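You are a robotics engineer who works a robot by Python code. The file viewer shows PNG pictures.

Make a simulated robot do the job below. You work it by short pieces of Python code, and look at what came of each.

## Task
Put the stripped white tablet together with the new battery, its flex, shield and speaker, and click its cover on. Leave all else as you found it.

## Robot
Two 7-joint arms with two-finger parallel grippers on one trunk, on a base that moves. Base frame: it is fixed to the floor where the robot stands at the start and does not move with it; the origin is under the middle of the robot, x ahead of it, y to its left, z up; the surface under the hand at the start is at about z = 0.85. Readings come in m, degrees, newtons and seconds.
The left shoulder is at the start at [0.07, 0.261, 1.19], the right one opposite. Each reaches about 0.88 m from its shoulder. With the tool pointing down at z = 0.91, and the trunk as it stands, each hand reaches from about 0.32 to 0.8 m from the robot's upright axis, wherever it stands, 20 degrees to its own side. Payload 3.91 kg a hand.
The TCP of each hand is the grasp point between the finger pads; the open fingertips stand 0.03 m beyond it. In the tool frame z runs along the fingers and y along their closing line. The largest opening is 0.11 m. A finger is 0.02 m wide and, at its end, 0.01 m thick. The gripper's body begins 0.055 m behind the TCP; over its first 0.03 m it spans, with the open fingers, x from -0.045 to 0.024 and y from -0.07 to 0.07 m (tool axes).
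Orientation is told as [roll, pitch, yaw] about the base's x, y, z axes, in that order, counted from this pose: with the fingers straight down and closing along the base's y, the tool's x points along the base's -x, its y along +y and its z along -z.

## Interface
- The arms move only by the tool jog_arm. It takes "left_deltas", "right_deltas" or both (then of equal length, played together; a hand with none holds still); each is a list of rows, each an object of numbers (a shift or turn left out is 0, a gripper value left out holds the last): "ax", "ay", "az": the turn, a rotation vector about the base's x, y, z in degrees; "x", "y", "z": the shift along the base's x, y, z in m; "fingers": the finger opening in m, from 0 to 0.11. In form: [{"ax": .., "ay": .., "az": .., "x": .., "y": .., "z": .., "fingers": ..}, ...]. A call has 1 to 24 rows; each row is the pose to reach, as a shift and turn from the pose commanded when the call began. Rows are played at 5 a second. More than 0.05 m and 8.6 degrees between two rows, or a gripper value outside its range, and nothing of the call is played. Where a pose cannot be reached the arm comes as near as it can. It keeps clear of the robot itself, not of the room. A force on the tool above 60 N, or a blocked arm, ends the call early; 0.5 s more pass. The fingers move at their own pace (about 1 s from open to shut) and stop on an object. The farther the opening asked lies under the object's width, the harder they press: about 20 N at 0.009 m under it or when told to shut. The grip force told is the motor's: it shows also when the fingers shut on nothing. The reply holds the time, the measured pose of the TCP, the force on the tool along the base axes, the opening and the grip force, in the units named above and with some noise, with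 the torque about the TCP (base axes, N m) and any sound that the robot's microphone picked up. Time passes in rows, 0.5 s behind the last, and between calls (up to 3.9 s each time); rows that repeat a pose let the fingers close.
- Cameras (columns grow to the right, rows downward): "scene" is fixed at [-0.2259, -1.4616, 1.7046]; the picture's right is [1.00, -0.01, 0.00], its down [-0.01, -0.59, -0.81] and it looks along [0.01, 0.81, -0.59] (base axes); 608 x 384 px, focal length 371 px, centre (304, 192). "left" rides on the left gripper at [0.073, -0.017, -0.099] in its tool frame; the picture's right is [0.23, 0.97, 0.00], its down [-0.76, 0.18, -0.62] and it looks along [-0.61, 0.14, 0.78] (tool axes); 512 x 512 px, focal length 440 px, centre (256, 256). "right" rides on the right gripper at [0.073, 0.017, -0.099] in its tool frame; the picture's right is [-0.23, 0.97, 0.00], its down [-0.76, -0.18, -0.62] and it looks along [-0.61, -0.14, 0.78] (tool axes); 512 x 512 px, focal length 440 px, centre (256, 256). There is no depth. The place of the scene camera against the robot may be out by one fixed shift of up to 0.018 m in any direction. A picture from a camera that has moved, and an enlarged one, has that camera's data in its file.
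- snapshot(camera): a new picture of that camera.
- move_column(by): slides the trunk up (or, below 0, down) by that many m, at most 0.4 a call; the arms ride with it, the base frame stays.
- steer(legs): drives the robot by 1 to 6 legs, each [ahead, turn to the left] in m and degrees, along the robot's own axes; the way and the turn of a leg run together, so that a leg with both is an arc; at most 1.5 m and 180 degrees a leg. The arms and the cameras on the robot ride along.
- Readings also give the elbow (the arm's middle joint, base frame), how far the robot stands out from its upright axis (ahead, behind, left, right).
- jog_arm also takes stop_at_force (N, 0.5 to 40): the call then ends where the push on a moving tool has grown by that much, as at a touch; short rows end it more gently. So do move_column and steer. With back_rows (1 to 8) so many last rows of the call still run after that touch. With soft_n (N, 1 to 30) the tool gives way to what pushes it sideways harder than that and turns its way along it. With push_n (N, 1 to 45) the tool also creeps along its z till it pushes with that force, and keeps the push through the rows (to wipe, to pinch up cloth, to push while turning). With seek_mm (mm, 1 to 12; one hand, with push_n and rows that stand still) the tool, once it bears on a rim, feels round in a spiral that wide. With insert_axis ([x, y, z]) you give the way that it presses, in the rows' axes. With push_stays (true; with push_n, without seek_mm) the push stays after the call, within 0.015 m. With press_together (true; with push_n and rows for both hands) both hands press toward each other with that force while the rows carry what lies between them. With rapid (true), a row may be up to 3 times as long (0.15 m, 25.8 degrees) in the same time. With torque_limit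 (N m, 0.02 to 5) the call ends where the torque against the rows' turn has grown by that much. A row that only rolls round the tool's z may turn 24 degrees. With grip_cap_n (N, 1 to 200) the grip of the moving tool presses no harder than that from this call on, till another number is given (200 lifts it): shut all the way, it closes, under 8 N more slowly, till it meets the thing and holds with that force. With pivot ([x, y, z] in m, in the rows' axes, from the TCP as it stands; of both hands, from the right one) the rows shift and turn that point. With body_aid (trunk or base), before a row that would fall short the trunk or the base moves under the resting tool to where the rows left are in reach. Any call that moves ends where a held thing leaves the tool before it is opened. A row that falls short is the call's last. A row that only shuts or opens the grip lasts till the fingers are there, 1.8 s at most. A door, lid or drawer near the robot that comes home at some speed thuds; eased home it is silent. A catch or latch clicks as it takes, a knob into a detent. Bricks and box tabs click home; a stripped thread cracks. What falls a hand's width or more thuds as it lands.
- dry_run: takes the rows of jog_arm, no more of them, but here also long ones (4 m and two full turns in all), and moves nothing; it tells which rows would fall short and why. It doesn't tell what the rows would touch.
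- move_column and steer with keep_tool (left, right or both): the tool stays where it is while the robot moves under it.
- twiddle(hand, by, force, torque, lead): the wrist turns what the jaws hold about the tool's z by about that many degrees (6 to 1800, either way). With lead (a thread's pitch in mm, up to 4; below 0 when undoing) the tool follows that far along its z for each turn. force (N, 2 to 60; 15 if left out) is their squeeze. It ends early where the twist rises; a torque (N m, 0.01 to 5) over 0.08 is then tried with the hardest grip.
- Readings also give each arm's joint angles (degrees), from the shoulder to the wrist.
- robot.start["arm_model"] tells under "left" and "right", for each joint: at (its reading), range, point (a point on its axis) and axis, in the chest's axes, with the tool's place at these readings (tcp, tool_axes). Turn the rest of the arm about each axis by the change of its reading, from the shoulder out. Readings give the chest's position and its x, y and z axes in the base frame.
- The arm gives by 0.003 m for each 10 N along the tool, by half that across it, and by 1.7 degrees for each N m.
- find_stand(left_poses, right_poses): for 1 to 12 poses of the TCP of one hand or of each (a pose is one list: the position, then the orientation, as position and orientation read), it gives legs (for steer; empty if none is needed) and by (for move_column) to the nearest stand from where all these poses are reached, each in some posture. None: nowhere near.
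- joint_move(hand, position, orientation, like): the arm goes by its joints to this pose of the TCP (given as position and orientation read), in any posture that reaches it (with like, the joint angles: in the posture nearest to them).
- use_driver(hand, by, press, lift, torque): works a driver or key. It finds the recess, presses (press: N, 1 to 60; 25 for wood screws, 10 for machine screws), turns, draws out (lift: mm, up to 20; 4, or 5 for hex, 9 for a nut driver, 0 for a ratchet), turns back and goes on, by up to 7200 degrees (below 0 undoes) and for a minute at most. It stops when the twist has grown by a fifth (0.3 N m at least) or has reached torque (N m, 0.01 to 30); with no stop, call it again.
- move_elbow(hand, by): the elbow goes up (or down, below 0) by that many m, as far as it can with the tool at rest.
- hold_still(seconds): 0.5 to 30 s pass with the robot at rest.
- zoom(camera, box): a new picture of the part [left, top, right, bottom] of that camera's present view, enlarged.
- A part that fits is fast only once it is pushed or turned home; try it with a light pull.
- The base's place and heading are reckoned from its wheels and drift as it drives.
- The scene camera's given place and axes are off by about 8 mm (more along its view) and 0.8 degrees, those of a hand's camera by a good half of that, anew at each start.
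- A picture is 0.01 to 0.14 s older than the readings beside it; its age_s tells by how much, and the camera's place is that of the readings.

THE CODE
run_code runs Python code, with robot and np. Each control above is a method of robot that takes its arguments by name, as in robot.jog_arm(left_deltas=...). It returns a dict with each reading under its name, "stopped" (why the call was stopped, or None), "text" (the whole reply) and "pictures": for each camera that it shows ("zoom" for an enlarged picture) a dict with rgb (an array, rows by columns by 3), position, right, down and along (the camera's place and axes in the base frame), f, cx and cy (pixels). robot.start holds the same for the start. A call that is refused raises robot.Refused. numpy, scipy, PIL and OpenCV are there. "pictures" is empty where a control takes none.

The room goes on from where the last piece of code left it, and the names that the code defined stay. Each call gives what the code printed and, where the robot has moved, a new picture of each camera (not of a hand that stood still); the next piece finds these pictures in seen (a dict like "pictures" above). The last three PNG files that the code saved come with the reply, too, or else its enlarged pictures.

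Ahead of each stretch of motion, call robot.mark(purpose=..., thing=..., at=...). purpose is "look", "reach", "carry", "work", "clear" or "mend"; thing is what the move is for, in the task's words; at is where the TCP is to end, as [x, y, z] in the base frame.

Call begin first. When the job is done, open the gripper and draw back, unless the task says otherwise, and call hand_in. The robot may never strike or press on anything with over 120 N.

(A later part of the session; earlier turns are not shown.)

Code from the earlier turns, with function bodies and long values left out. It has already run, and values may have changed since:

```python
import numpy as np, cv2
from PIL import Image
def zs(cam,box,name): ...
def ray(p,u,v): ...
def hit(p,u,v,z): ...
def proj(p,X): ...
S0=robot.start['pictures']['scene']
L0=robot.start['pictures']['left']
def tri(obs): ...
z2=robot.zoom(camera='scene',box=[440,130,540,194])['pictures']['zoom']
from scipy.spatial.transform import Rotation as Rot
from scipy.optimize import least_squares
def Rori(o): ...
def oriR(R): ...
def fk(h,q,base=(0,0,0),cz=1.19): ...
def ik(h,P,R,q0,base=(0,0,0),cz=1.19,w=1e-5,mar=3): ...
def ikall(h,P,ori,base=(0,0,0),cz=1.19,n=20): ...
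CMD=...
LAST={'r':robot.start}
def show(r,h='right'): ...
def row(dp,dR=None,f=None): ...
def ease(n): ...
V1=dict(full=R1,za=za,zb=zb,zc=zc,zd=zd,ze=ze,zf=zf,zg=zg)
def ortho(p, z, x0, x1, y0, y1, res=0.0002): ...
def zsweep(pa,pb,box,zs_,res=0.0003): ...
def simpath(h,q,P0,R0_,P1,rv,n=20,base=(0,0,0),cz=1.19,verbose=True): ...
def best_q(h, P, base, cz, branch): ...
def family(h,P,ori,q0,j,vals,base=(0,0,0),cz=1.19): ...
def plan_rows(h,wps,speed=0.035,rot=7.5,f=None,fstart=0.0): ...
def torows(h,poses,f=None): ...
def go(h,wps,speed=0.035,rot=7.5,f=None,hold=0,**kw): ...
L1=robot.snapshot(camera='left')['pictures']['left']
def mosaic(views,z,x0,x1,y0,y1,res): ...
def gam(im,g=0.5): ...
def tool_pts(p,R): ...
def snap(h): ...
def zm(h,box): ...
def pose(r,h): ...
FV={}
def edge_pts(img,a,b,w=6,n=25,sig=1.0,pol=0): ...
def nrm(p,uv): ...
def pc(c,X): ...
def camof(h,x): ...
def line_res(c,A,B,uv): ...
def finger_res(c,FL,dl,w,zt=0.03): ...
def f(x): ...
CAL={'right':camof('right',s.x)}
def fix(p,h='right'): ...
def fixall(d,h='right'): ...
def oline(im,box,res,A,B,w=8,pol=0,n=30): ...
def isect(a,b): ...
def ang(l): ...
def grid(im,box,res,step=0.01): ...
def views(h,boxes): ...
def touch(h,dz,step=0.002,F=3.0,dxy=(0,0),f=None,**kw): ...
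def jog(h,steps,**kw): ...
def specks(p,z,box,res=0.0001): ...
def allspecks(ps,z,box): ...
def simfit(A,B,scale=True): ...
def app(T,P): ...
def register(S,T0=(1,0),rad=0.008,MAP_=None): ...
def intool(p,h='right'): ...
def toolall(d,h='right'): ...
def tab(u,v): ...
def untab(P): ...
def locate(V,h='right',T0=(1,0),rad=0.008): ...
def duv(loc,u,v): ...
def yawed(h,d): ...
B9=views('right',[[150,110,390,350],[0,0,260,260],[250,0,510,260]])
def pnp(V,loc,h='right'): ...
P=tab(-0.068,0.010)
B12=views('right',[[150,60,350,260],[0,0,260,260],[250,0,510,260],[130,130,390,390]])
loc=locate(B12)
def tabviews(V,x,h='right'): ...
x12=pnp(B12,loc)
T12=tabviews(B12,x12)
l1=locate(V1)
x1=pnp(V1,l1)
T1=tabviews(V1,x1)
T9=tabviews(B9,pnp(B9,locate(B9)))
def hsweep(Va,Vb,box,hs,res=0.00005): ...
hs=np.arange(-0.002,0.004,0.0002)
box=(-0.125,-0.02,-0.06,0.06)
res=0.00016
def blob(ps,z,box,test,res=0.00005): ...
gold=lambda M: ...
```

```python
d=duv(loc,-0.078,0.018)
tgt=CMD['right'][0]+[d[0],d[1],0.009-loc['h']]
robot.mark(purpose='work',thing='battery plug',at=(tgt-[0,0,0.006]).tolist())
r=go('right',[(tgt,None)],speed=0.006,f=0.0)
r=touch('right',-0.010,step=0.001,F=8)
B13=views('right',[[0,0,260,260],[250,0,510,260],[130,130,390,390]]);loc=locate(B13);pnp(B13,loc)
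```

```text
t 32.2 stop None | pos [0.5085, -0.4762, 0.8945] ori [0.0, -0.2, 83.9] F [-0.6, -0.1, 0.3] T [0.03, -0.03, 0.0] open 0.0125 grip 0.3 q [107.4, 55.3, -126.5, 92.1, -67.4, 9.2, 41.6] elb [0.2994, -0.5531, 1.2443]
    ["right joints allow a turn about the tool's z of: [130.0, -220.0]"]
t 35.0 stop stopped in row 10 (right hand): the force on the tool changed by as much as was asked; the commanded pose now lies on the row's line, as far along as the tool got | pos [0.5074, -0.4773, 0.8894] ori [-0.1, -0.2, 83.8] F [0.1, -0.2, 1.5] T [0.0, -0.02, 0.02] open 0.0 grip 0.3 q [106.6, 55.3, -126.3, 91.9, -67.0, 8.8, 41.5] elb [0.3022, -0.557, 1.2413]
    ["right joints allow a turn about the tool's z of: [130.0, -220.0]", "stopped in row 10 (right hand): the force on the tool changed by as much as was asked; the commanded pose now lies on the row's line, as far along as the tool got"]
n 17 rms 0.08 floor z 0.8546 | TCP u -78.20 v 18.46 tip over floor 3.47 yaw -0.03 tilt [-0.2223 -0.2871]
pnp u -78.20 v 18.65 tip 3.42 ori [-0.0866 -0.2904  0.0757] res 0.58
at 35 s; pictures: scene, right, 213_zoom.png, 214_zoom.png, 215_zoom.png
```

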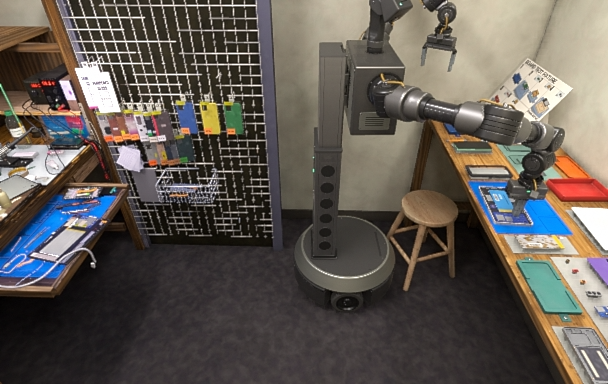

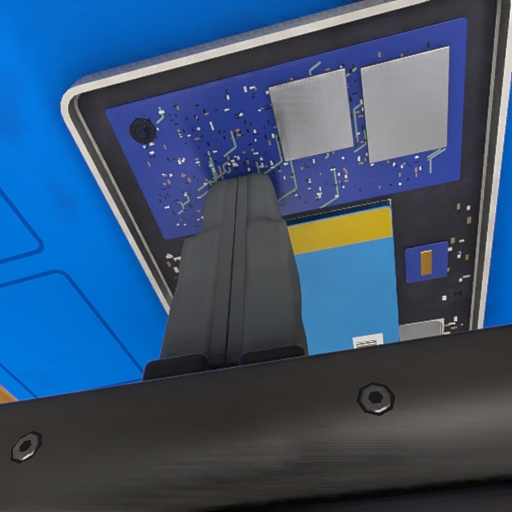

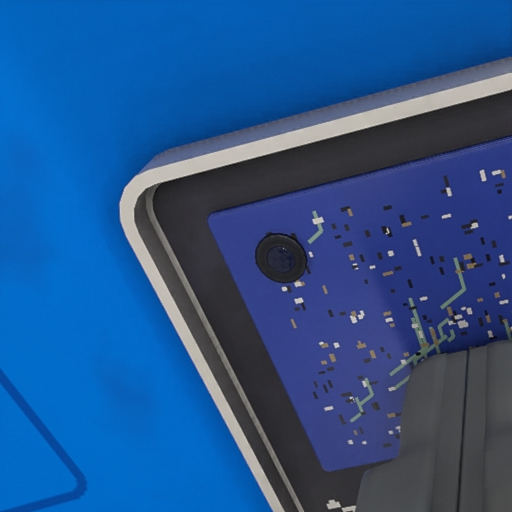

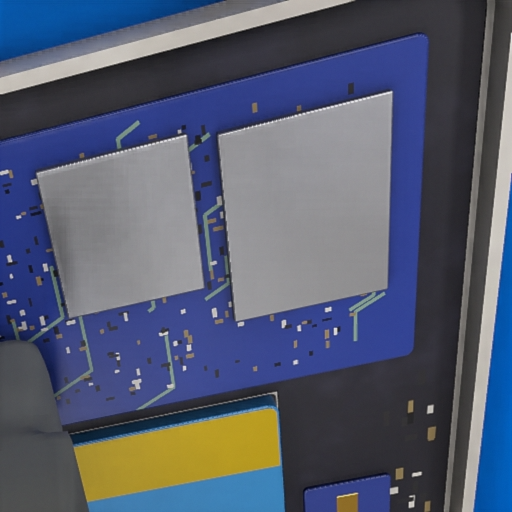

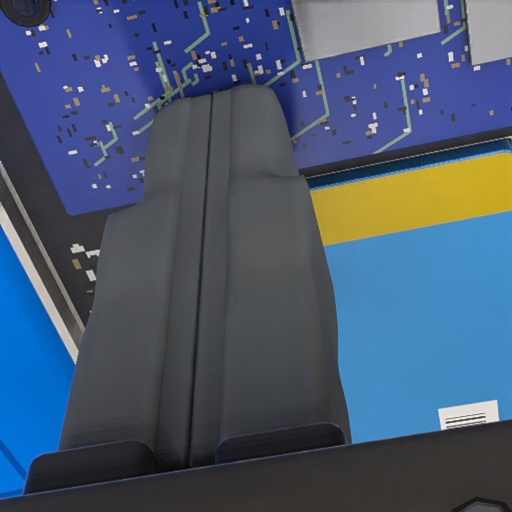

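```python
def dry(h,wps,**kw):
    poses=plan_rows(h,wps,speed=0.05,rot=10);poses=poses[::max(1,int(np.ceil(len(poses)/23)))][:23]+[poses[-1]]
    print(robot.dry_run(**{h+'_deltas':torows(h,poses)})['text'])
FV[0.0]=dict(full=B13['full'],a=B13[2])
P0=CMD['right'][0]
wps=[(P0+[0,0.004,0.025],None),(P0+[0.002,0.05,0.06],Rori([0,0,93])),([0.53,0.04,0.95],Rori([0,0,178])),([0.528,0.072,0.925],Rori([0,0,183.3]))]
dry('right',wps+[([0.528,0.072,0.879],None)])
robot.mark(purpose='reach',thing='flex',at=[0.527,0.072,0.881])
r=go('right',wps,speed=0.034,f=0.034)
F1=views('right',[[150,60,380,290],[160,180,320,340]])
box=(0.42,0.56,0.03,0.11);res=0.000125
Image.fromarray(grid(mosaic(fixall(F1),0.853,*box,res),box,res)).save('z0.png')
q=fix(F1['full']);print(q['Pt'],oriR(q['Rt']))
```

```text
every row is in reach
t 39.0 stop None | pos [0.5272, 0.0723, 0.9241] ori [0.1, 0.0, -176.7] F [1.4, -0.5, -0.3] T [-0.02, -0.01, 0.02] open 0.0341 grip 0.1 q [105.5, -15.8, -119.1, 70.8, -62.8, 24.6, -4.6] elb [0.4181, -0.1293, 1.2696]
    ["right joints allow a turn about the tool's z of: [190.0, -110.0]"]
[0.5277 0.0736 0.9242] [   0.0919   -0.0894 -176.6162]
at 39 s; pictures: scene, right, z0.png
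```

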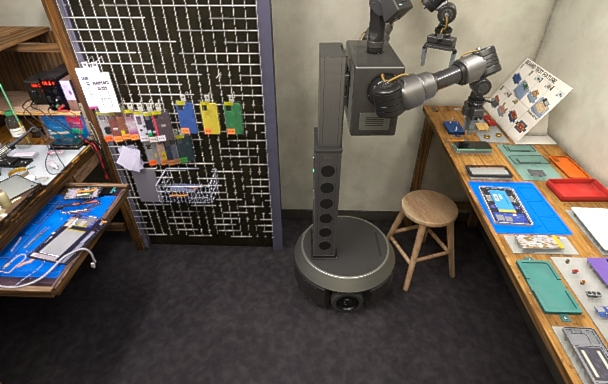

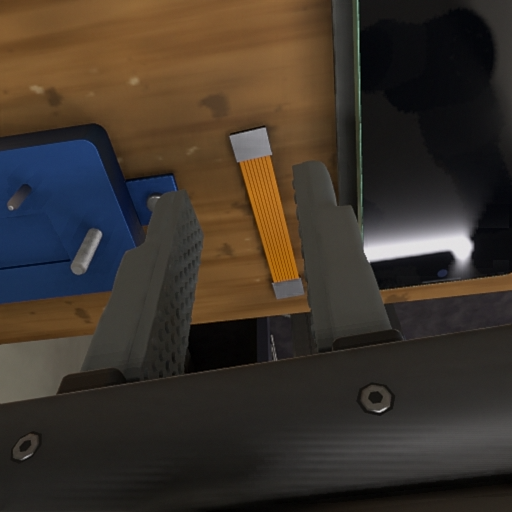

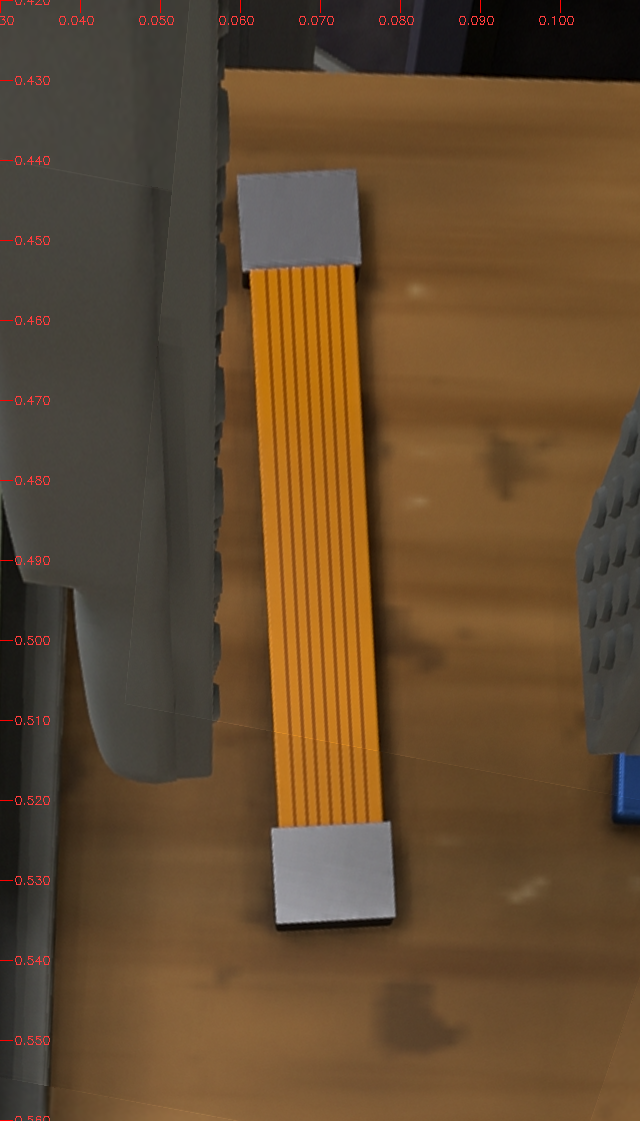

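```python
r=go('right',[([0.5313,0.0705,0.895],Rori([0,0,183.0])),([0.5313,0.0705,0.886],None)],speed=0.015,f=0.027)
r=touch('right',-0.010,step=0.0012,F=2.5)
F2=views('right',[[150,120,380,350]])
box=(-0.02,0.10,-0.025,0.025);res=0.0001
Image.fromarray(grid(mosaic(toolall(F2),-0.027,*box,res),box,res)).save('z0.png')
```

```text
t 40.1 stop None | pos [0.5303, 0.0729, 0.885] ori [0.2, 0.1, -176.8] F [0.0, -0.2, -1.0] T [-0.04, -0.03, -0.01] open 0.0272 grip 0.0 q [101.0, -16.6, -121.5, 68.4, -60.9, 22.0, -5.5] elb [0.4186, -0.1251, 1.2401]
    ["right joints allow a turn about the tool's z of: [190.0, -100.0]"]
t 42.0 stop stopped in row 7 (right hand): the force on the tool changed by as much as was asked; the commanded pose now lies on the row's line, as far along as the tool got | pos [0.5295, 0.0707, 0.8807] ori [0.1, 0.2, -176.7] F [-0.6, -0.8, 0.8] T [0.01, -0.01, -0.01] open 0.027 grip 0.1 q [100.4, -16.6, -121.8, 68.2, -60.7, 21.6, -5.7] elb [0.4239, -0.1279, 1.2369]
    ["right joints allow a turn about the tool's z of: [190.0, -120.0]", "stopped in row 7 (right hand): the force on the tool changed by as much as was asked; the commanded pose now lies on the row's line, as far along as the tool got"]
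at 42 s; pictures: scene, right, z0.png
```

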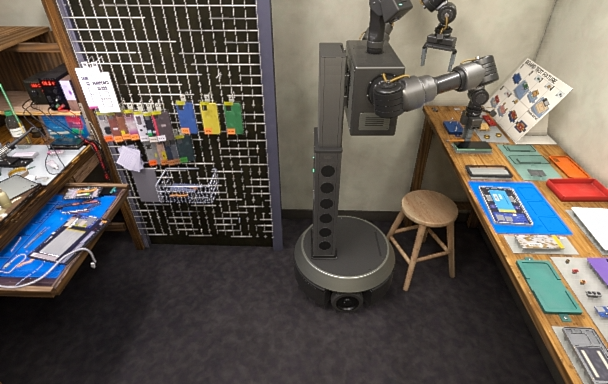

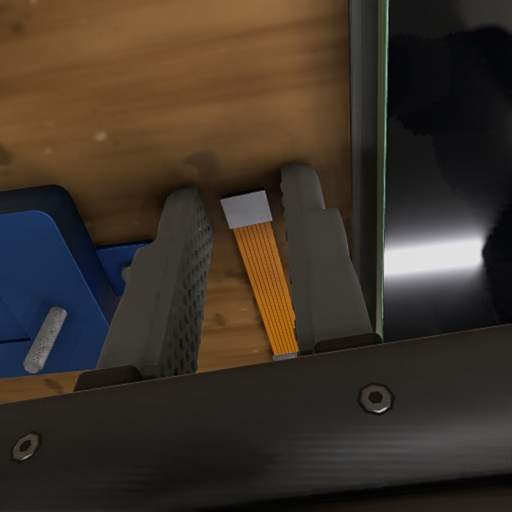

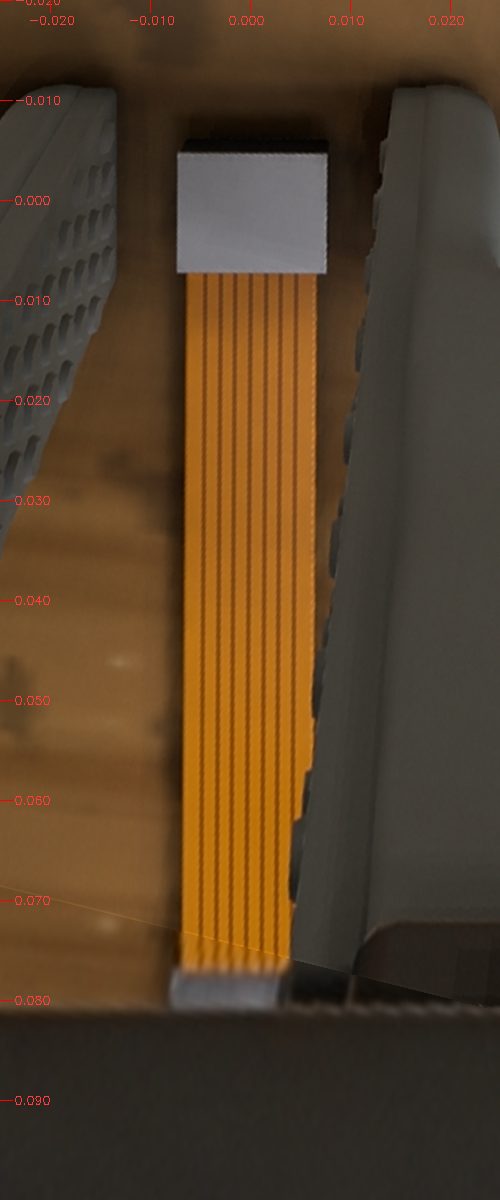

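```python
r=jog('right',[([0,0,0.0005],0.018),([0,0,0.0005],0.005),([0,0,0.0005],0.005),([0,0,0.0005],0.005)],grip_cap_n=14)
F3=views('right',[[150,140,380,370]])
Image.fromarray(grid(mosaic(toolall(F3),-0.027,*box,res),box,res)).save('z0.png')
```

```text
t 43.3 stop None | pos [0.5321, 0.0715, 0.8807] ori [0.1, 0.1, -177.1] F [-0.8, 0.6, 0.9] T [0.05, -0.01, 0.03] open 0.0143 grip 10.5 q [100.3, -16.6, -121.8, 67.8, -60.7, 21.8, -5.6] elb [0.4204, -0.1273, 1.2338]
    ["right joints allow a turn about the tool's z of: [190.0, -120.0]"]
at 43 s; pictures: scene, right, z0.png
```

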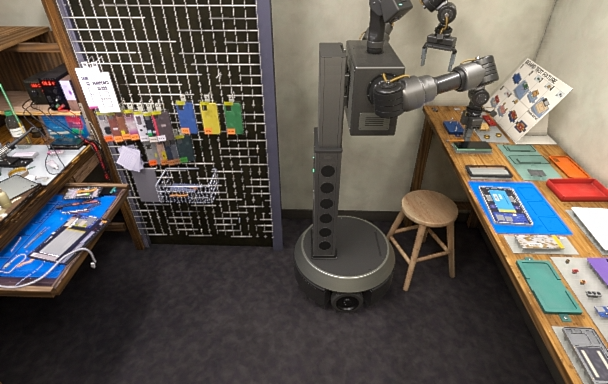

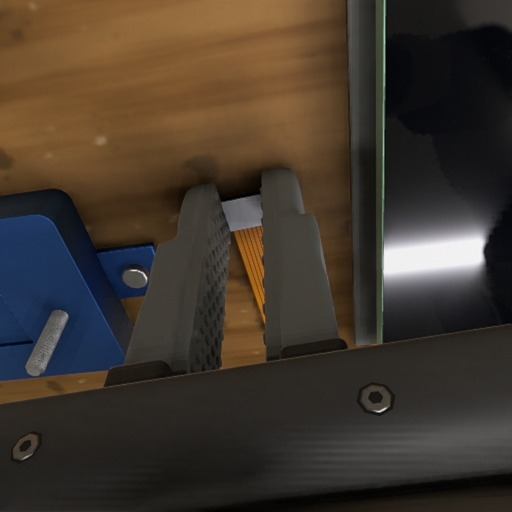

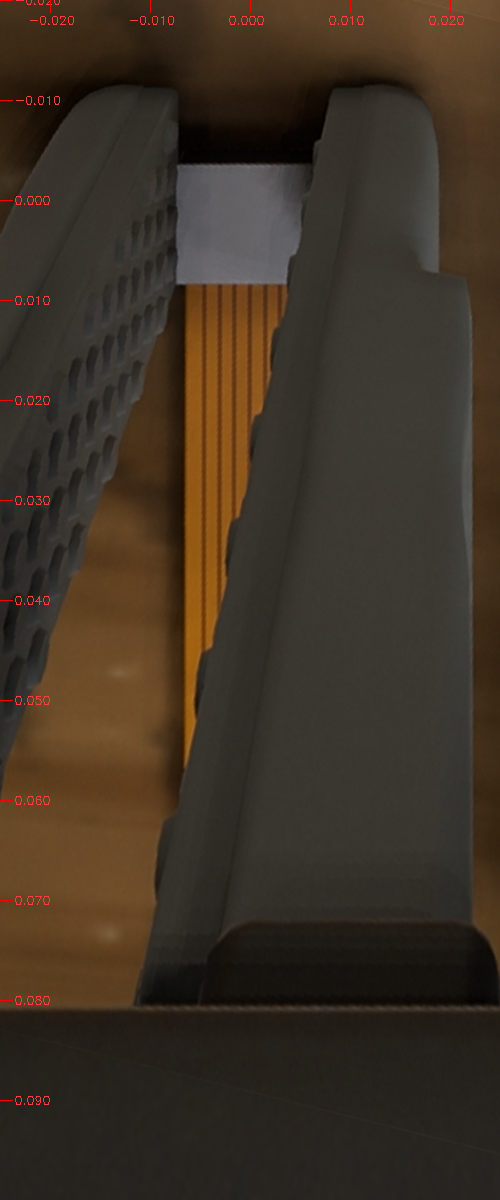

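```python
P=tab(-0.034,0.0434)+[0,-0.001]
robot.mark(purpose='carry',thing='flex',at=[P[0],P[1],0.887])
P0=CMD['right'][0]
r=go('right',[(P0+[0,-0.002,0.02],None),(P0+[0,-0.03,0.05],None),([P[0],P[1]+0.03,0.93],Rori([0,0,174.5])),([P[0],P[1],0.903],Rori([0,0,173.9]))],speed=0.03)
F4=views('right',[[150,140,380,370],[0,0,260,260],[250,0,510,260],[0,140,250,390],[260,130,510,380]])
loc=locate(F4);x=pnp(F4,loc)
Image.fromarray(np.hstack([grid(mosaic(toolall(V),-0.027,*box,res),box,res) for V in (F3,F4)])).save('z0.png')
```

```text
t 47.6 stop None | pos [0.5413, -0.4374, 0.9035] ori [0.0, -0.1, 174.1] F [-0.8, 0.6, -1.0] T [-0.03, -0.01, -0.03] open 0.0143 grip 10.6 q [107.5, 47.7, -126.9, 89.0, -66.5, 12.1, -44.0] elb [0.3345, -0.5221, 1.2514]
    ["right joints allow a turn about the tool's z of: [220.0, -130.0]"]
n 28 rms 0.07 floor z 0.8553 | TCP u -34.62 v 46.07 tip over floor 17.44 yaw 90.25 tilt [-0.0047 -0.2471]
pnp u -34.64 v 46.09 tip 17.41 ori [-0.0295 -0.2609 90.2414] res 0.58
at 48 s; pictures: scene, right, z0.png
```

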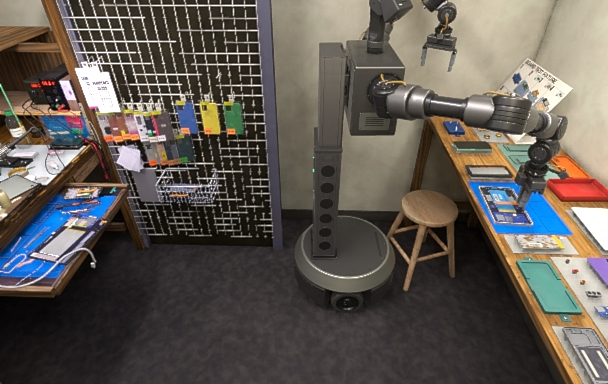

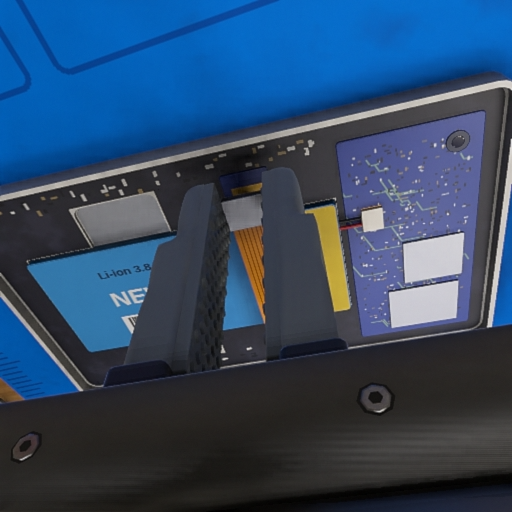

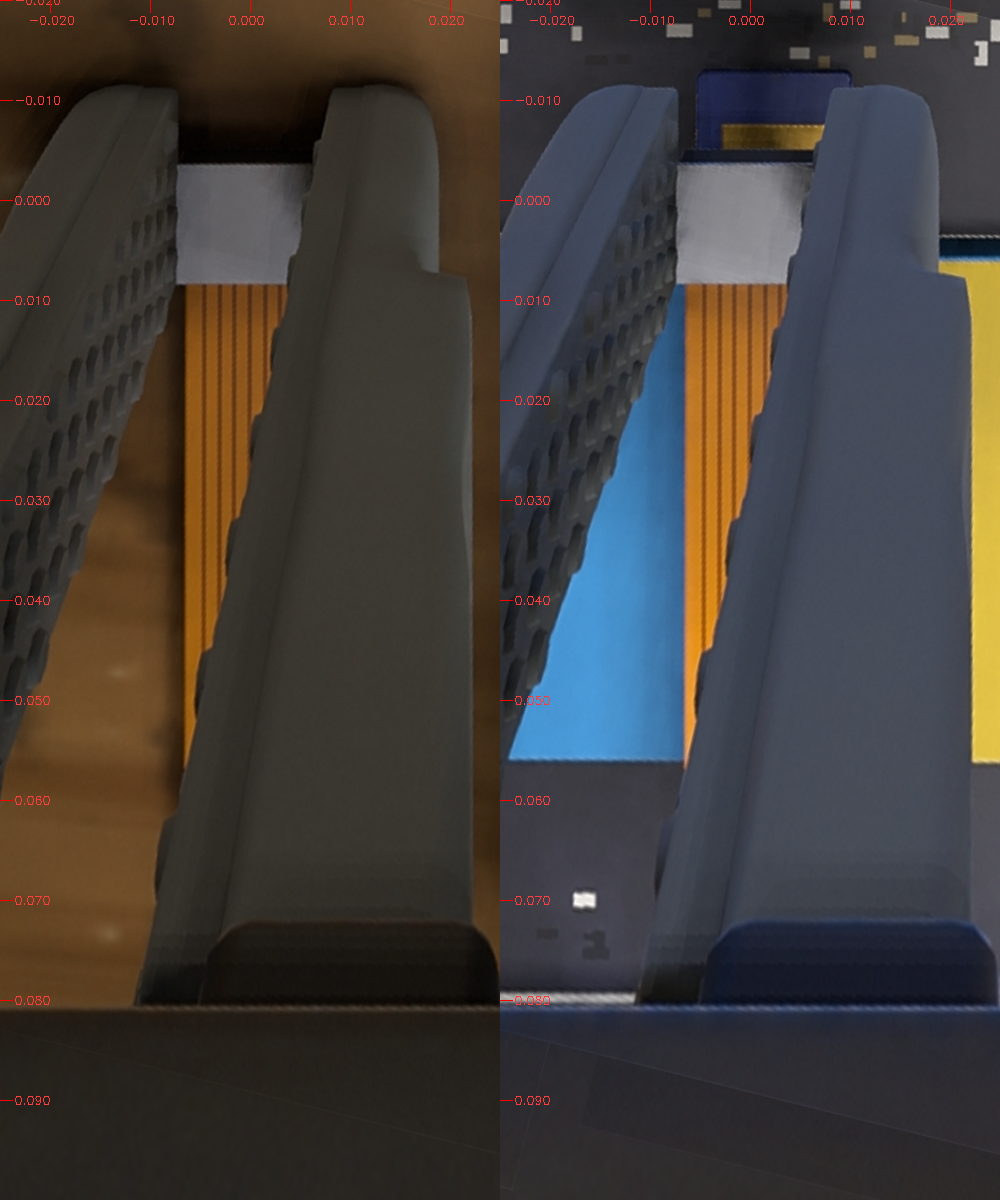

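```python
def locp(V,h='right',T0=(1,0),rad=0.008):
    loc=locate(V,h,T0,rad);x=pnp(V,loc,h)
    loc['uv']=0.5*(loc['uv']+np.array([x[0],-x[1]])*1e-3);loc['x']=x;return loc
loc=locp(F4);d=duv(loc,-0.034,0.0435)
r=go('right',[(CMD['right'][0]+[d[0],d[1],0.004-loc['h']],yawed('right',90-loc['yaw']))],speed=0.006,hold=1)
BX=[[0,0,260,260],[250,0,510,260],[0,140,250,390],[260,130,510,380],[150,140,380,370]]
F5=views('right',BX);loc=locp(F5)
Image.fromarray(F5[4]['rgb']).save('z0.png')
```

```text
n 28 rms 0.07 floor z 0.8553 | TCP u -34.62 v 46.07 tip over floor 17.44 yaw 90.25 tilt [-0.0047 -0.2471]
pnp u -34.64 v 46.09 tip 17.41 ori [-0.0295 -0.2609 90.2414] res 0.58
t 48.6 stop None | pos [0.5379, -0.4358, 0.8893] ori [0.0, -0.2, 173.5] F [-0.2, 0.4, -0.3] T [0.0, 0.01, -0.02] open 0.0143 grip 10.8 q [105.7, 47.9, -126.8, 89.3, -65.3, 10.9, -43.2] elb [0.3378, -0.5215, 1.2454]
    ["right joints allow a turn about the tool's z of: [220.0, -130.0]"]
n 21 rms 0.02 floor z 0.8548 | TCP u -33.61 v 43.14 tip over floor 3.13 yaw 89.73 tilt [ 0.0064 -0.2042]
pnp u -33.64 v 43.14 tip 3.02 ori [-0.0881 -0.2888 89.6809] res 0.15
at 49 s; pictures: scene, right, z0.png
```

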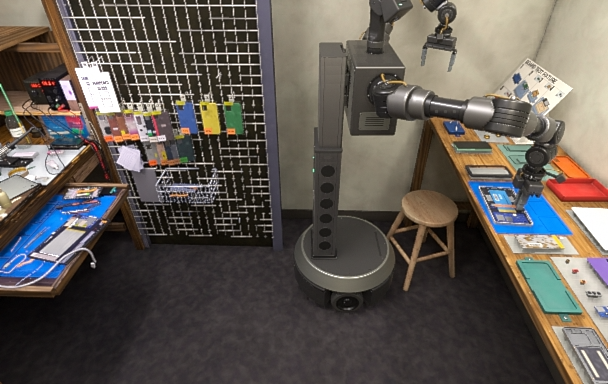

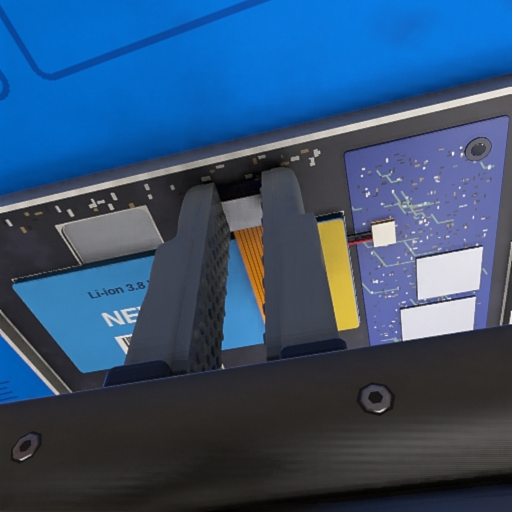

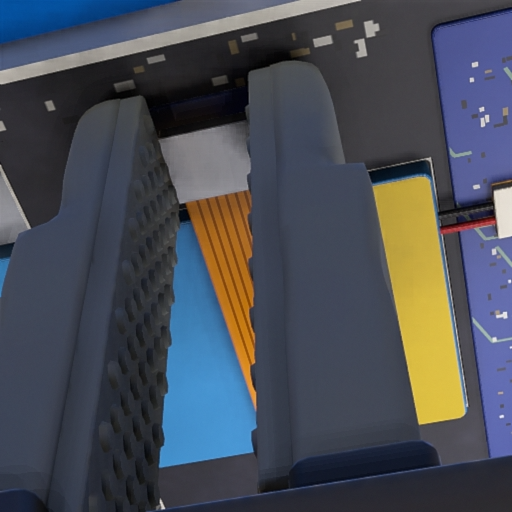

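```python
def touch(h,dz,step=0.002,F=3.0,dxy=(0,0),dyaw=0.0,f=None,**kw):
    P0,R=CMD[h];n=min(int(np.ceil(abs(dz)/step)),24)
    rows=[row(np.array([dxy[0]*min(1,(i+1)/2),dxy[1]*min(1,(i+1)/2),dz*(i+1)/n]),Rot.from_euler('z',dyaw*min(1,(i+1)/2),degrees=True).as_matrix(),f) for i in range(n)]
    r=robot.jog_arm(**{h+'_deltas':rows},stop_at_force=F,**kw);LAST['r']=r
    CMD[h][1]=yawed(h,dyaw)
    if r['stopped']: CMD[h][0]=np.array([P0[0]+dxy[0],P0[1]+dxy[1],r[h+'_position'][2]])
    else: CMD[h][0]=P0+[dxy[0],dxy[1],dz]
    show(r,h);return r
d=duv(loc,-0.034,0.0435)
robot.mark(purpose='work',thing='flex',at=(CMD['right'][0]+[d[0],d[1],-0.002]).tolist())
r=touch('right',-0.008,step=0.0007,F=7,dxy=d,dyaw=90-loc['yaw'])
F6=views('right',BX);loc=locp(F6)
Image.fromarray(F6[4]['rgb']).save('z0.png')
```

```text
t 51.0 stop stopped in row 9 (right hand): the force on the tool changed by as much as was asked; the commanded pose now lies on the row's line, as far along as the tool got | pos [0.538, -0.4359, 0.8868] ori [0.0, -0.2, 174.2] F [-0.3, 0.0, -0.1] T [-0.03, -0.04, -0.02] open 0.0143 grip 10.9 q [105.5, 47.9, -126.7, 89.1, -65.1, 10.8, -43.9] elb [0.3369, -0.5251, 1.2427]
    ["right joints allow a turn about the tool's z of: [220.0, -130.0]", "stopped in row 9 (right hand): the force on the tool changed by as much as was asked; the commanded pose now lies on the row's line, as far along as the tool got"]
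n 21 rms 0.04 floor z 0.8554 | TCP u -33.65 v 43.25 tip over floor 1.66 yaw 90.25 tilt [ 0.0084 -0.2359]
pnp u -33.68 v 43.22 tip 1.52 ori [-0.0922 -0.2794 90.2097] res 0.34
at 51 s; pictures: scene, z0.png
```

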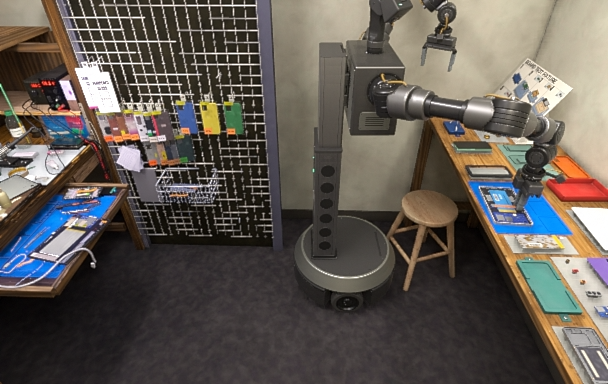

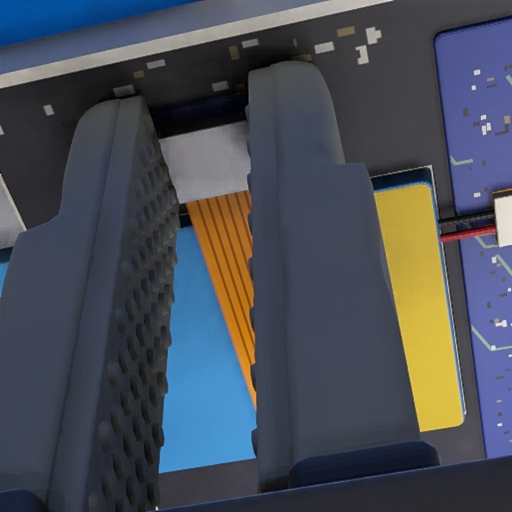

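```python
def push(h,N,n=6,**kw):
    r=robot.jog_arm(**{h+'_deltas':[{} for i in range(n)]},push_n=N,**kw);LAST['r']=r
    show(r,h);return r
r=push('right',15,n=8)
F7=views('right',BX);loc=locp(F7)
Image.fromarray(F7[4]['rgb']).save('z0.png')
```

```text
t 52.8 stop None | pos [0.538, -0.4358, 0.8867] ori [0.1, 0.0, 174.1] F [-0.6, -2.3, 15.9] T [-0.03, 0.08, 0.08] open 0.0143 grip 11.1 q [105.2, 47.8, -126.6, 88.8, -65.1, 10.7, -44.0] elb [0.3399, -0.5206, 1.2447]
    ["right joints allow a turn about the tool's z of: [220.0, -130.0]", 'heard: snap']
n 20 rms 0.03 floor z 0.8545 | TCP u -33.60 v 43.20 tip over floor 1.51 yaw 90.23 tilt [ 0.0857 -0.1829]
pnp u -33.63 v 43.17 tip 1.42 ori [-0.0023 -0.1903 90.1934] res 0.29
at 53 s; pictures: scene, z0.png
```

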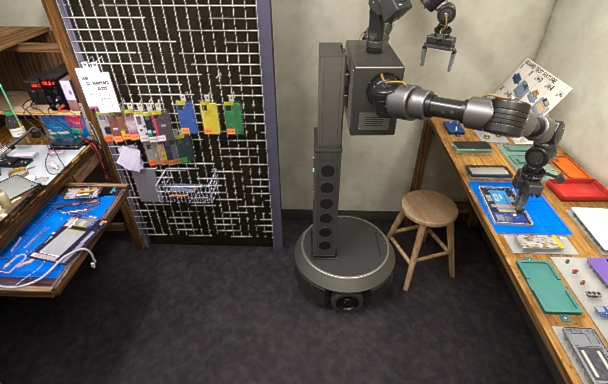

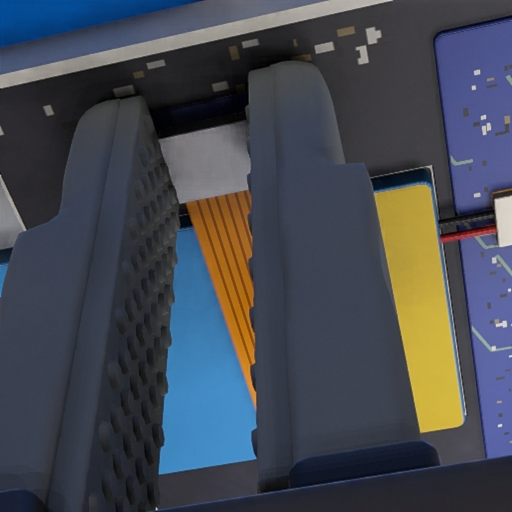

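```python
def sync(h,r=None):
    r=r or LAST['r'];CMD[h][0]=np.array(r[h+'_position'])
sync('right')
robot.mark(purpose='clear',thing='flex',at=(CMD['right'][0]+[0,0,0.018]).tolist())
r=jog('right',[([0,0,0],0.024),([0,0,0],0.024),([0,0,0.002],0.024),([0,0,0.010],0.024),([0,0,0.018],0.024)]);sync('right')
d=duv(loc,-0.034,-0.041);tgt=np.r_[CMD['right'][0][:2]+d,0.905]
robot.mark(purpose='reach',thing='flex',at=[tgt[0],tgt[1],0.89])
r=go('right',[(tgt,None)],speed=0.025,f=0.024)
F8=views('right',[[0,0,260,260],[250,0,510,260],[0,140,250,390],[260,130,510,380],[150,0,380,230]]);loc=locp(F8)
box=(-0.09,0.0,-0.02,0.065);res=0.000125
Image.fromarray(grid(mosaic(tabviews(F8,loc['x']),0.0041,*box,res),box,res)).save('z0.png')
```

```text
t 55.6 stop None | pos [0.539, -0.4352, 0.8988] ori [0.0, -0.2, 174.1] F [0.1, -0.6, -0.4] T [0.0, 0.03, -0.01] open 0.0241 grip 0.0 q [106.6, 48.1, -126.1, 89.6, -66.7, 11.3, -43.8] elb [0.3361, -0.5253, 1.2497]
    ["right joints allow a turn about the tool's z of: [220.0, -130.0]"]
t 56.8 stop None | pos [0.4534, -0.4276, 0.9047] ori [0.0, 0.0, 174.1] F [0.5, -0.2, 0.2] T [-0.01, -0.03, 0.01] open 0.0241 grip 0.1 q [110.0, 58.4, -124.4, 110.8, -70.4, 3.6, -34.2] elb [0.2826, -0.5652, 1.2487]
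    ["right joints allow a turn about the tool's z of: [200.0, -140.0]"]
n 19 rms 0.06 floor z 0.8550 | TCP u -35.29 v -40.98 tip over floor 19.03 yaw 90.33 tilt [ 0.0617 -0.0528]
pnp u -35.36 v -40.67 tip 18.64 ori [-0.0683 -0.5871 90.2403] res 0.43
at 57 s; pictures: scene, right, z0.png
```

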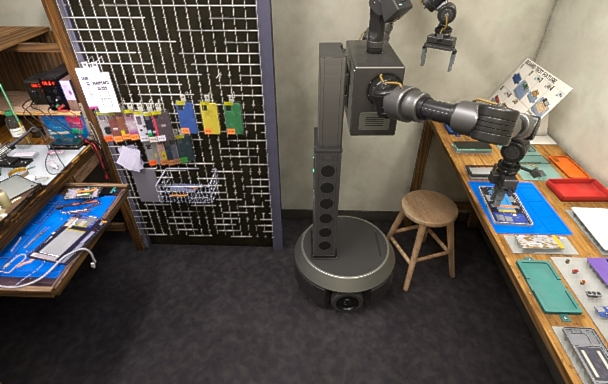

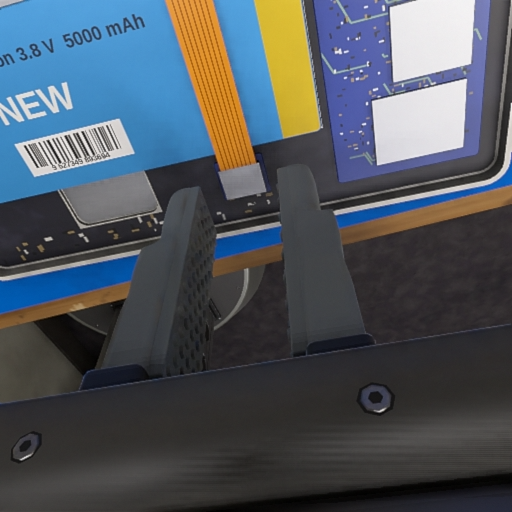

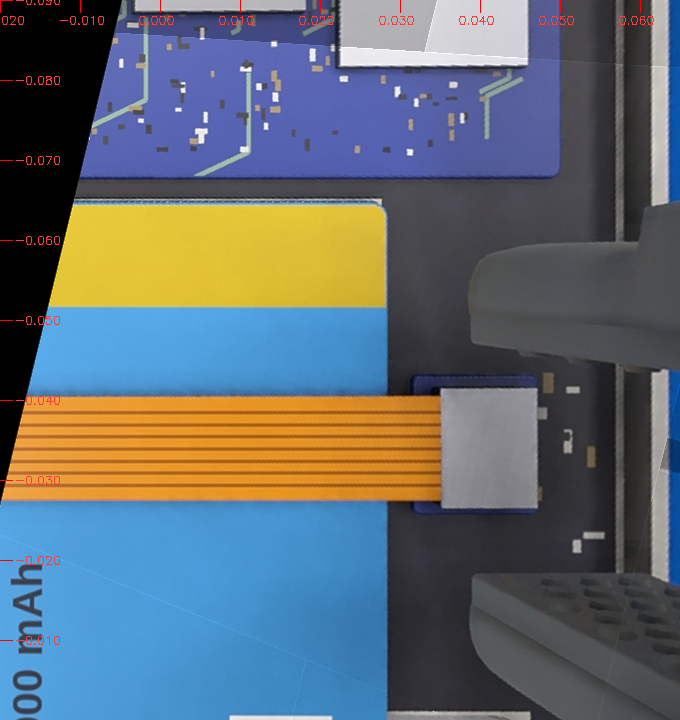

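```python
d=duv(loc,-0.034,-0.041)
tgt=CMD['right'][0]+[d[0],d[1],0.0065-loc['h']]
robot.mark(purpose='work',thing='flex',at=(tgt-[0,0,0.002]).tolist())
r=go('right',[(tgt,None)],speed=0.005,f=0.0)
r=push('right',15,n=8);sync('right')
F9=views('right',BX);loc=locp(F9)
```

```text
t 57.9 stop None | pos [0.4544, -0.4271, 0.8906] ori [0.0, -0.1, 174.0] F [0.3, 0.6, 0.5] T [-0.04, -0.02, 0.0] open 0.0 grip 11.1 q [109.8, 57.6, -126.8, 110.6, -67.9, 3.0, -33.9] elb [0.2862, -0.5652, 1.2448]
    ["right joints allow a turn about the tool's z of: [200.0, -140.0]"]
t 59.7 stop None | pos [0.4537, -0.4259, 0.8888] ori [0.2, 0.2, 174.0] F [-0.4, -3.0, 14.9] T [-0.1, -0.09, -0.06] open 0.0 grip 10.6 q [109.2, 57.6, -126.7, 110.4, -67.6, 2.5, -33.9] elb [0.2869, -0.5646, 1.2425]
    ["right joints allow a turn about the tool's z of: [210.0, -140.0]"]
n 17 rms 0.03 floor z 0.8564 | TCP u -33.25 v -41.35 tip over floor 4.01 yaw 90.05 tilt [0.1067 0.1541]
pnp u -33.29 v -41.37 tip 3.86 ori [ 0.0226  0.0486 90.0048] res 0.16
at 60 s; pictures: scene, right, 278_zoom.png, 279_zoom.png, 280_zoom.png
```

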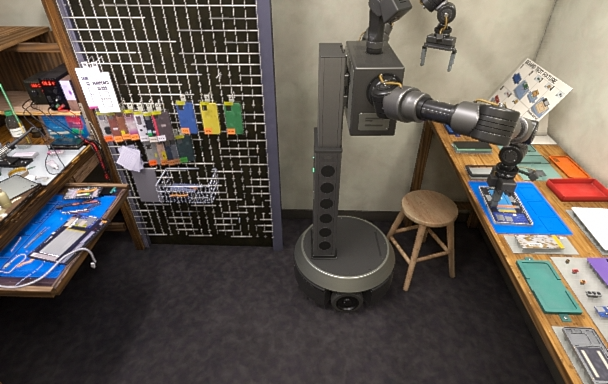

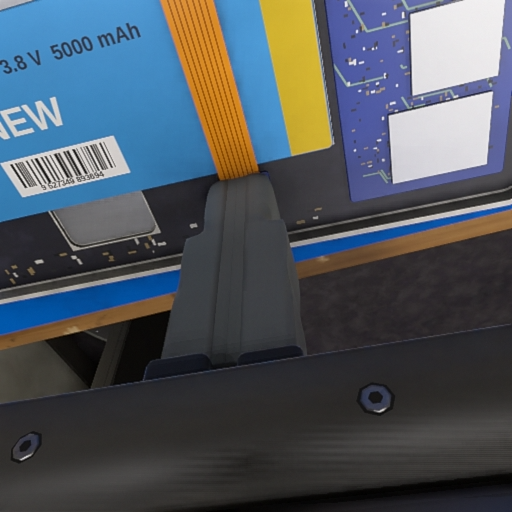

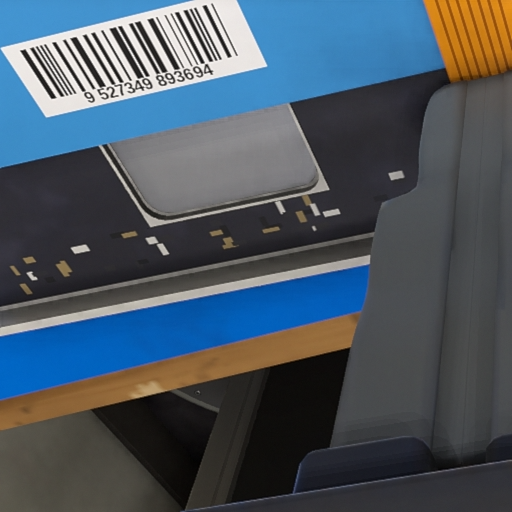

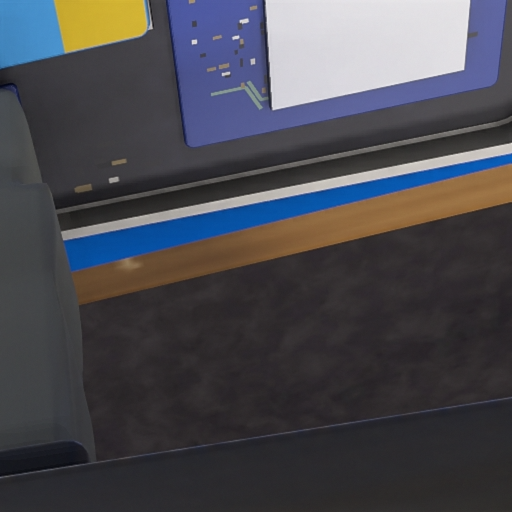

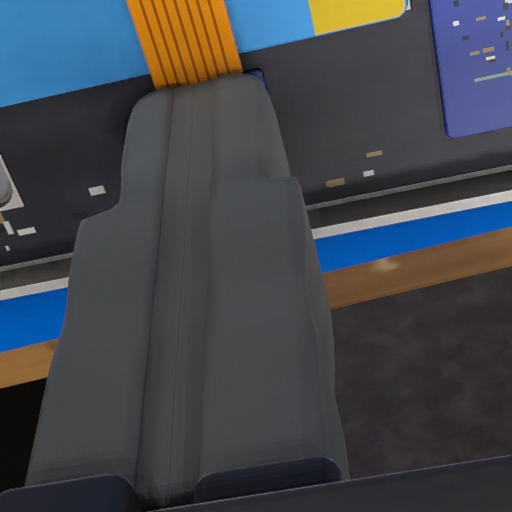

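```python
print('poster foot',hit(L0,240,327,0.85),hit(L0,440,364,0.85),hit(L1,28,288,0.85),hit(L1,88,345,0.85))
# scene camera corrected with known points
sc=snap('scene')
def sdir(u,v): return ray(S0,u,v)[1]
zz=robot.zoom(camera='scene',box=[465,172,545,236])['pictures']['zoom']
known=[((465+364/7.6,172+260/6.0),None)]
pts=[(zz,364,260,np.r_[tab(-0.078,0.018),0.857]),(zz,234,207,np.r_[tab(-0.034,-0.041),0.8565]),(zz,377,215,np.r_[tab(-0.034,0.041),0.8565]),(z2,50,65,[0.4475,0.0674,0.853]),(z2,154,62,[0.529,0.0717,0.853])]
def sfix(p,x):
    q=dict(p);R=Rot.from_rotvec(np.radians(x[3:])).as_matrix();q.update(position=p['position']+x[:3],right=R@p['right'],down=R@p['down'],along=R@p['along']);return q
def f(x): return np.r_[np.concatenate([(proj(sfix(p,x),X)-[u,v])/2 for p,u,v,X in pts]),x[:3]/0.012,x[3:]/0.6]
sx=least_squares(f,np.zeros(6));print(sx.x,np.round(sx.fun,1));SC=sfix(S0,sx.x)
print('mesh post',hit(SC,280,250,0),'wall',hit(SC,290,219,0),'stool',[hit(SC,u,v,0) for u,v in ((407,289),(452,278),(391,263))])
for y in (0.2,):
    o,d=ray(SC,268,5);print('mesh top',o+d*(hit(SC,280,250,0)[1]-o[1])/d[1])
o,d=ray(SC,572,90);print('poster top right',[o+d*(y-o[1])/d[1] for y in (0.0,0.05,0.1)])
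ql=np.array(LAST['r']['left_joint angles']);qr=np.array(LAST['r']['right_joint angles'])
for P,yw in (([0.40,0.0,1.12],-30),([0.36,0.03,1.12],-30),([0.38,-0.02,1.15],-40)):
    q=simpath('left',ql,CMD['left'][0],CMD['left'][1],P,np.array([0,0,yw]));e=fk('left',q)[2][3];print('  elbow radius',np.hypot(*e[:2]),np.degrees(np.arctan2(e[1],e[0])))
for hd in (55,60,65):
    print(hd,[best_q('right',np.array(P),(0,0,hd),1.19,2) for P in ([0.607,0.429,0.88],[0.485,0.418,0.88],[0.51,-0.478,0.89],[0.508,-0.33,0.89],[0.58,-0.05,0.95])])
```

```text
poster foot [0.7556 0.0384 0.85  ] [0.7652 0.2942 0.85  ] [0.7719 0.3245 0.85  ] [0.7726 0.455  0.85  ]
[-0.0007 -0.0033 -0.0055 -0.5009  0.2595  0.4863] [-0.3 -0.1  0.4  0.   0.1  0.2  0.2  0.1 -0.5 -0.1 -0.1 -0.3 -0.5 -0.8
  0.4  0.8]
mesh post [-0.3809  0.2043  0.    ] wall [-0.3255  0.5042 -0.    ] stool [array([ 0.3547, -0.1078,  0.    ]), array([ 0.6352, -0.0301,  0.    ]), array([0.3017, 0.0892, 0.    ])]
mesh top [-0.3691  0.2043  1.4095]
poster top right [array([0.8742, 0.    , 1.123 ]), array([0.9118, 0.05  , 1.1033]), array([0.9493, 0.1   , 1.0837])]
[ 138.    0. -111.  111.  -52.   38. -133.] 0.0 [0.3292 0.2322 1.4658]
  elbow radius 0.4028418302373232 35.1977795442299
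[ 140.    5. -108.  122.  -51.   35. -127.] 0.0 [0.3216 0.2646 1.4741]
  elbow radius 0.4164906122984017 39.4418752068173
[ 143.   -2. -109.  109.  -51.   43. -141.] 0.0 [0.3066 0.22   1.484 ]
  elbow radius 0.37732076736414 35.657712662453505
55 [(12, array([  92.,    3., -135.,   29.,  -66.,   39.]), array([0.47, 0.22, 1.18])), (18, array([  98.,   10., -120.,   69.,  -66.,   17.]), array([0.5 , 0.19, 1.23])), (15, array([  39.,  132., -123.,  104.,  -13.,   18.]), array([ 0.41, -0.4 ,  1.36])), (15, array([  42.,  132., -104.,  127.,  -30.,   -1.]), array([ 0.41, -0.4 ,  1.36])), (10, array([ -8., 117., -15., 134., -55.,   4.]), array([ 0.56, -0.25,  1.35]))]
60 [(19, array([  96.,   16., -128.,   48.,  -65.,   28.]), array([0.52, 0.21, 1.21])), (19, array([  99.,   19., -120.,   77.,  -65.,   14.]), array([0.53, 0.2 , 1.23])), (12, array([  45.,  135., -132.,  100.,  -11.,   20.]), array([ 0.41, -0.38,  1.36])), (14, array([  31.,  133., -116.,  125.,  -12.,    1.]), array([ 0.45, -0.33,  1.38])), (8, array([ 17., 113., -36., 136., -63.,   3.]), array([ 0.56, -0.26,  1.32]))]
65 [(19, array([  99.,   27., -128.,   59.,  -63.,   24.]), array([0.55, 0.21, 1.22])), (20, array([ 101.,   27., -121.,   85.,  -64.,   12.]), array([0.54, 0.21, 1.24])), (7, array([  51.,  140., -139.,   96.,  -13.,   23.]), array([ 0.4 , -0.36,  1.35])), (13, array([  32.,  134., -127.,  123.,   -4.,    3.]), array([ 0.47, -0.3 ,  1.39])), (7, array([ 42., 115., -58., 137., -68.,   3.]), array([ 0.55, -0.27,  1.3 ]))]
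at 60 s; pictures: 283_zoom.png
```

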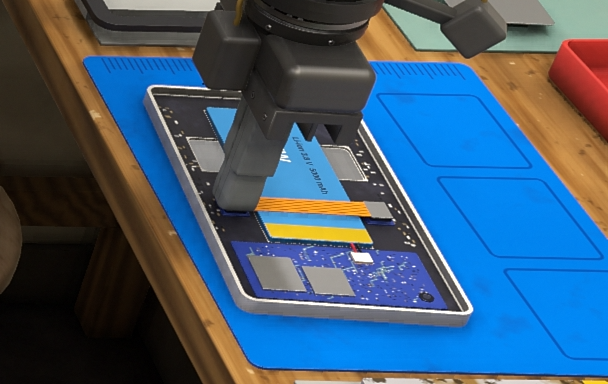

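```python
def go2(wl,wr,speed=0.035,rot=7.5,fl=None,fr=None,hold=0,**kw):
    def resamp(h,w,n):
        k=len(plan_rows(h,w,speed,rot));sc=k/n
        for t in np.linspace(1,0.9,60):
            p=plan_rows(h,w,speed*sc*t*1.05,rot*sc*t*1.05)
            if len(p)>=n: break
        if len(p)>n: p=[p[int(round(i))] for i in np.linspace(len(p)/n-1,len(p)-1,n)]
        return p+[p[-1]]*(n-len(p))
    n=max(len(plan_rows('left',wl,speed,rot)),len(plan_rows('right',wr,speed,rot)))
    def pl(h,w):
        p=plan_rows(h,w,speed,rot)
        return p if len(p)==n else resamp(h,w,n)
    A=pl('left',wl);B=pl('right',wr);A+=[A[-1]]*hold;B+=[B[-1]]*hold
    while A:
        a,A=A[:24],A[24:];b,B=B[:24],B[24:]
        r=robot.jog_arm(left_deltas=torows('left',a,fl),right_deltas=torows('right',b,fr),**kw);LAST['r']=r
        if r['stopped']:
            for h in CMD: CMD[h]=[np.array(r[h+'_position']),Rori(r[h+'_orientation'])]
            break
        CMD['left']=[a[-1][0].copy(),a[-1][1].copy()];CMD['right']=[b[-1][0].copy(),b[-1][1].copy()]
    show(r,'left');show(r,'right');print(r['stands out']);return r
P0=CMD['right'][0]
robot.mark(purpose='reach',thing='shield',at=[0.607,0.429,0.882])
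r=go2([([0.38,-0.02,1.15],Rori([0,0,12]))],[(P0+[0,0,0.03],None),([0.54,-0.32,0.97],Rori([0,0,100]))],fr=0.05)
```

```text
t 62.4 stop None | pos [0.3802, -0.0208, 1.1503] ori [0.3, 0.0, 12.3] F [-0.8, -0.4, -0.6] T [0.01, 0.01, 0.01] open 0.1099 grip 0.1 q [142.7, -1.9, -108.6, 108.7, -51.2, 43.2, -140.7] elb [0.3101, 0.2185, 1.4812]
    ["left joints allow a turn about the tool's z of: [30.0, -320.0]", "right joints allow a turn about the tool's z of: [120.0, -220.0]"]
t 62.4 stop None | pos [0.5417, -0.3184, 0.9648] ori [0.2, -0.1, 99.7] F [0.7, 0.1, 0.9] T [0.0, 0.01, -0.01] open 0.0501 grip 0.0 q [110.6, 38.2, -117.7, 97.7, -73.5, 14.2, 47.9] elb [0.3704, -0.4715, 1.285]
    ["left joints allow a turn about the tool's z of: [30.0, -320.0]", "right joints allow a turn about the tool's z of: [120.0, -220.0]"]
[0.602, 0.284, 0.323, 0.554]
at 62 s; pictures: scene, right, left
```

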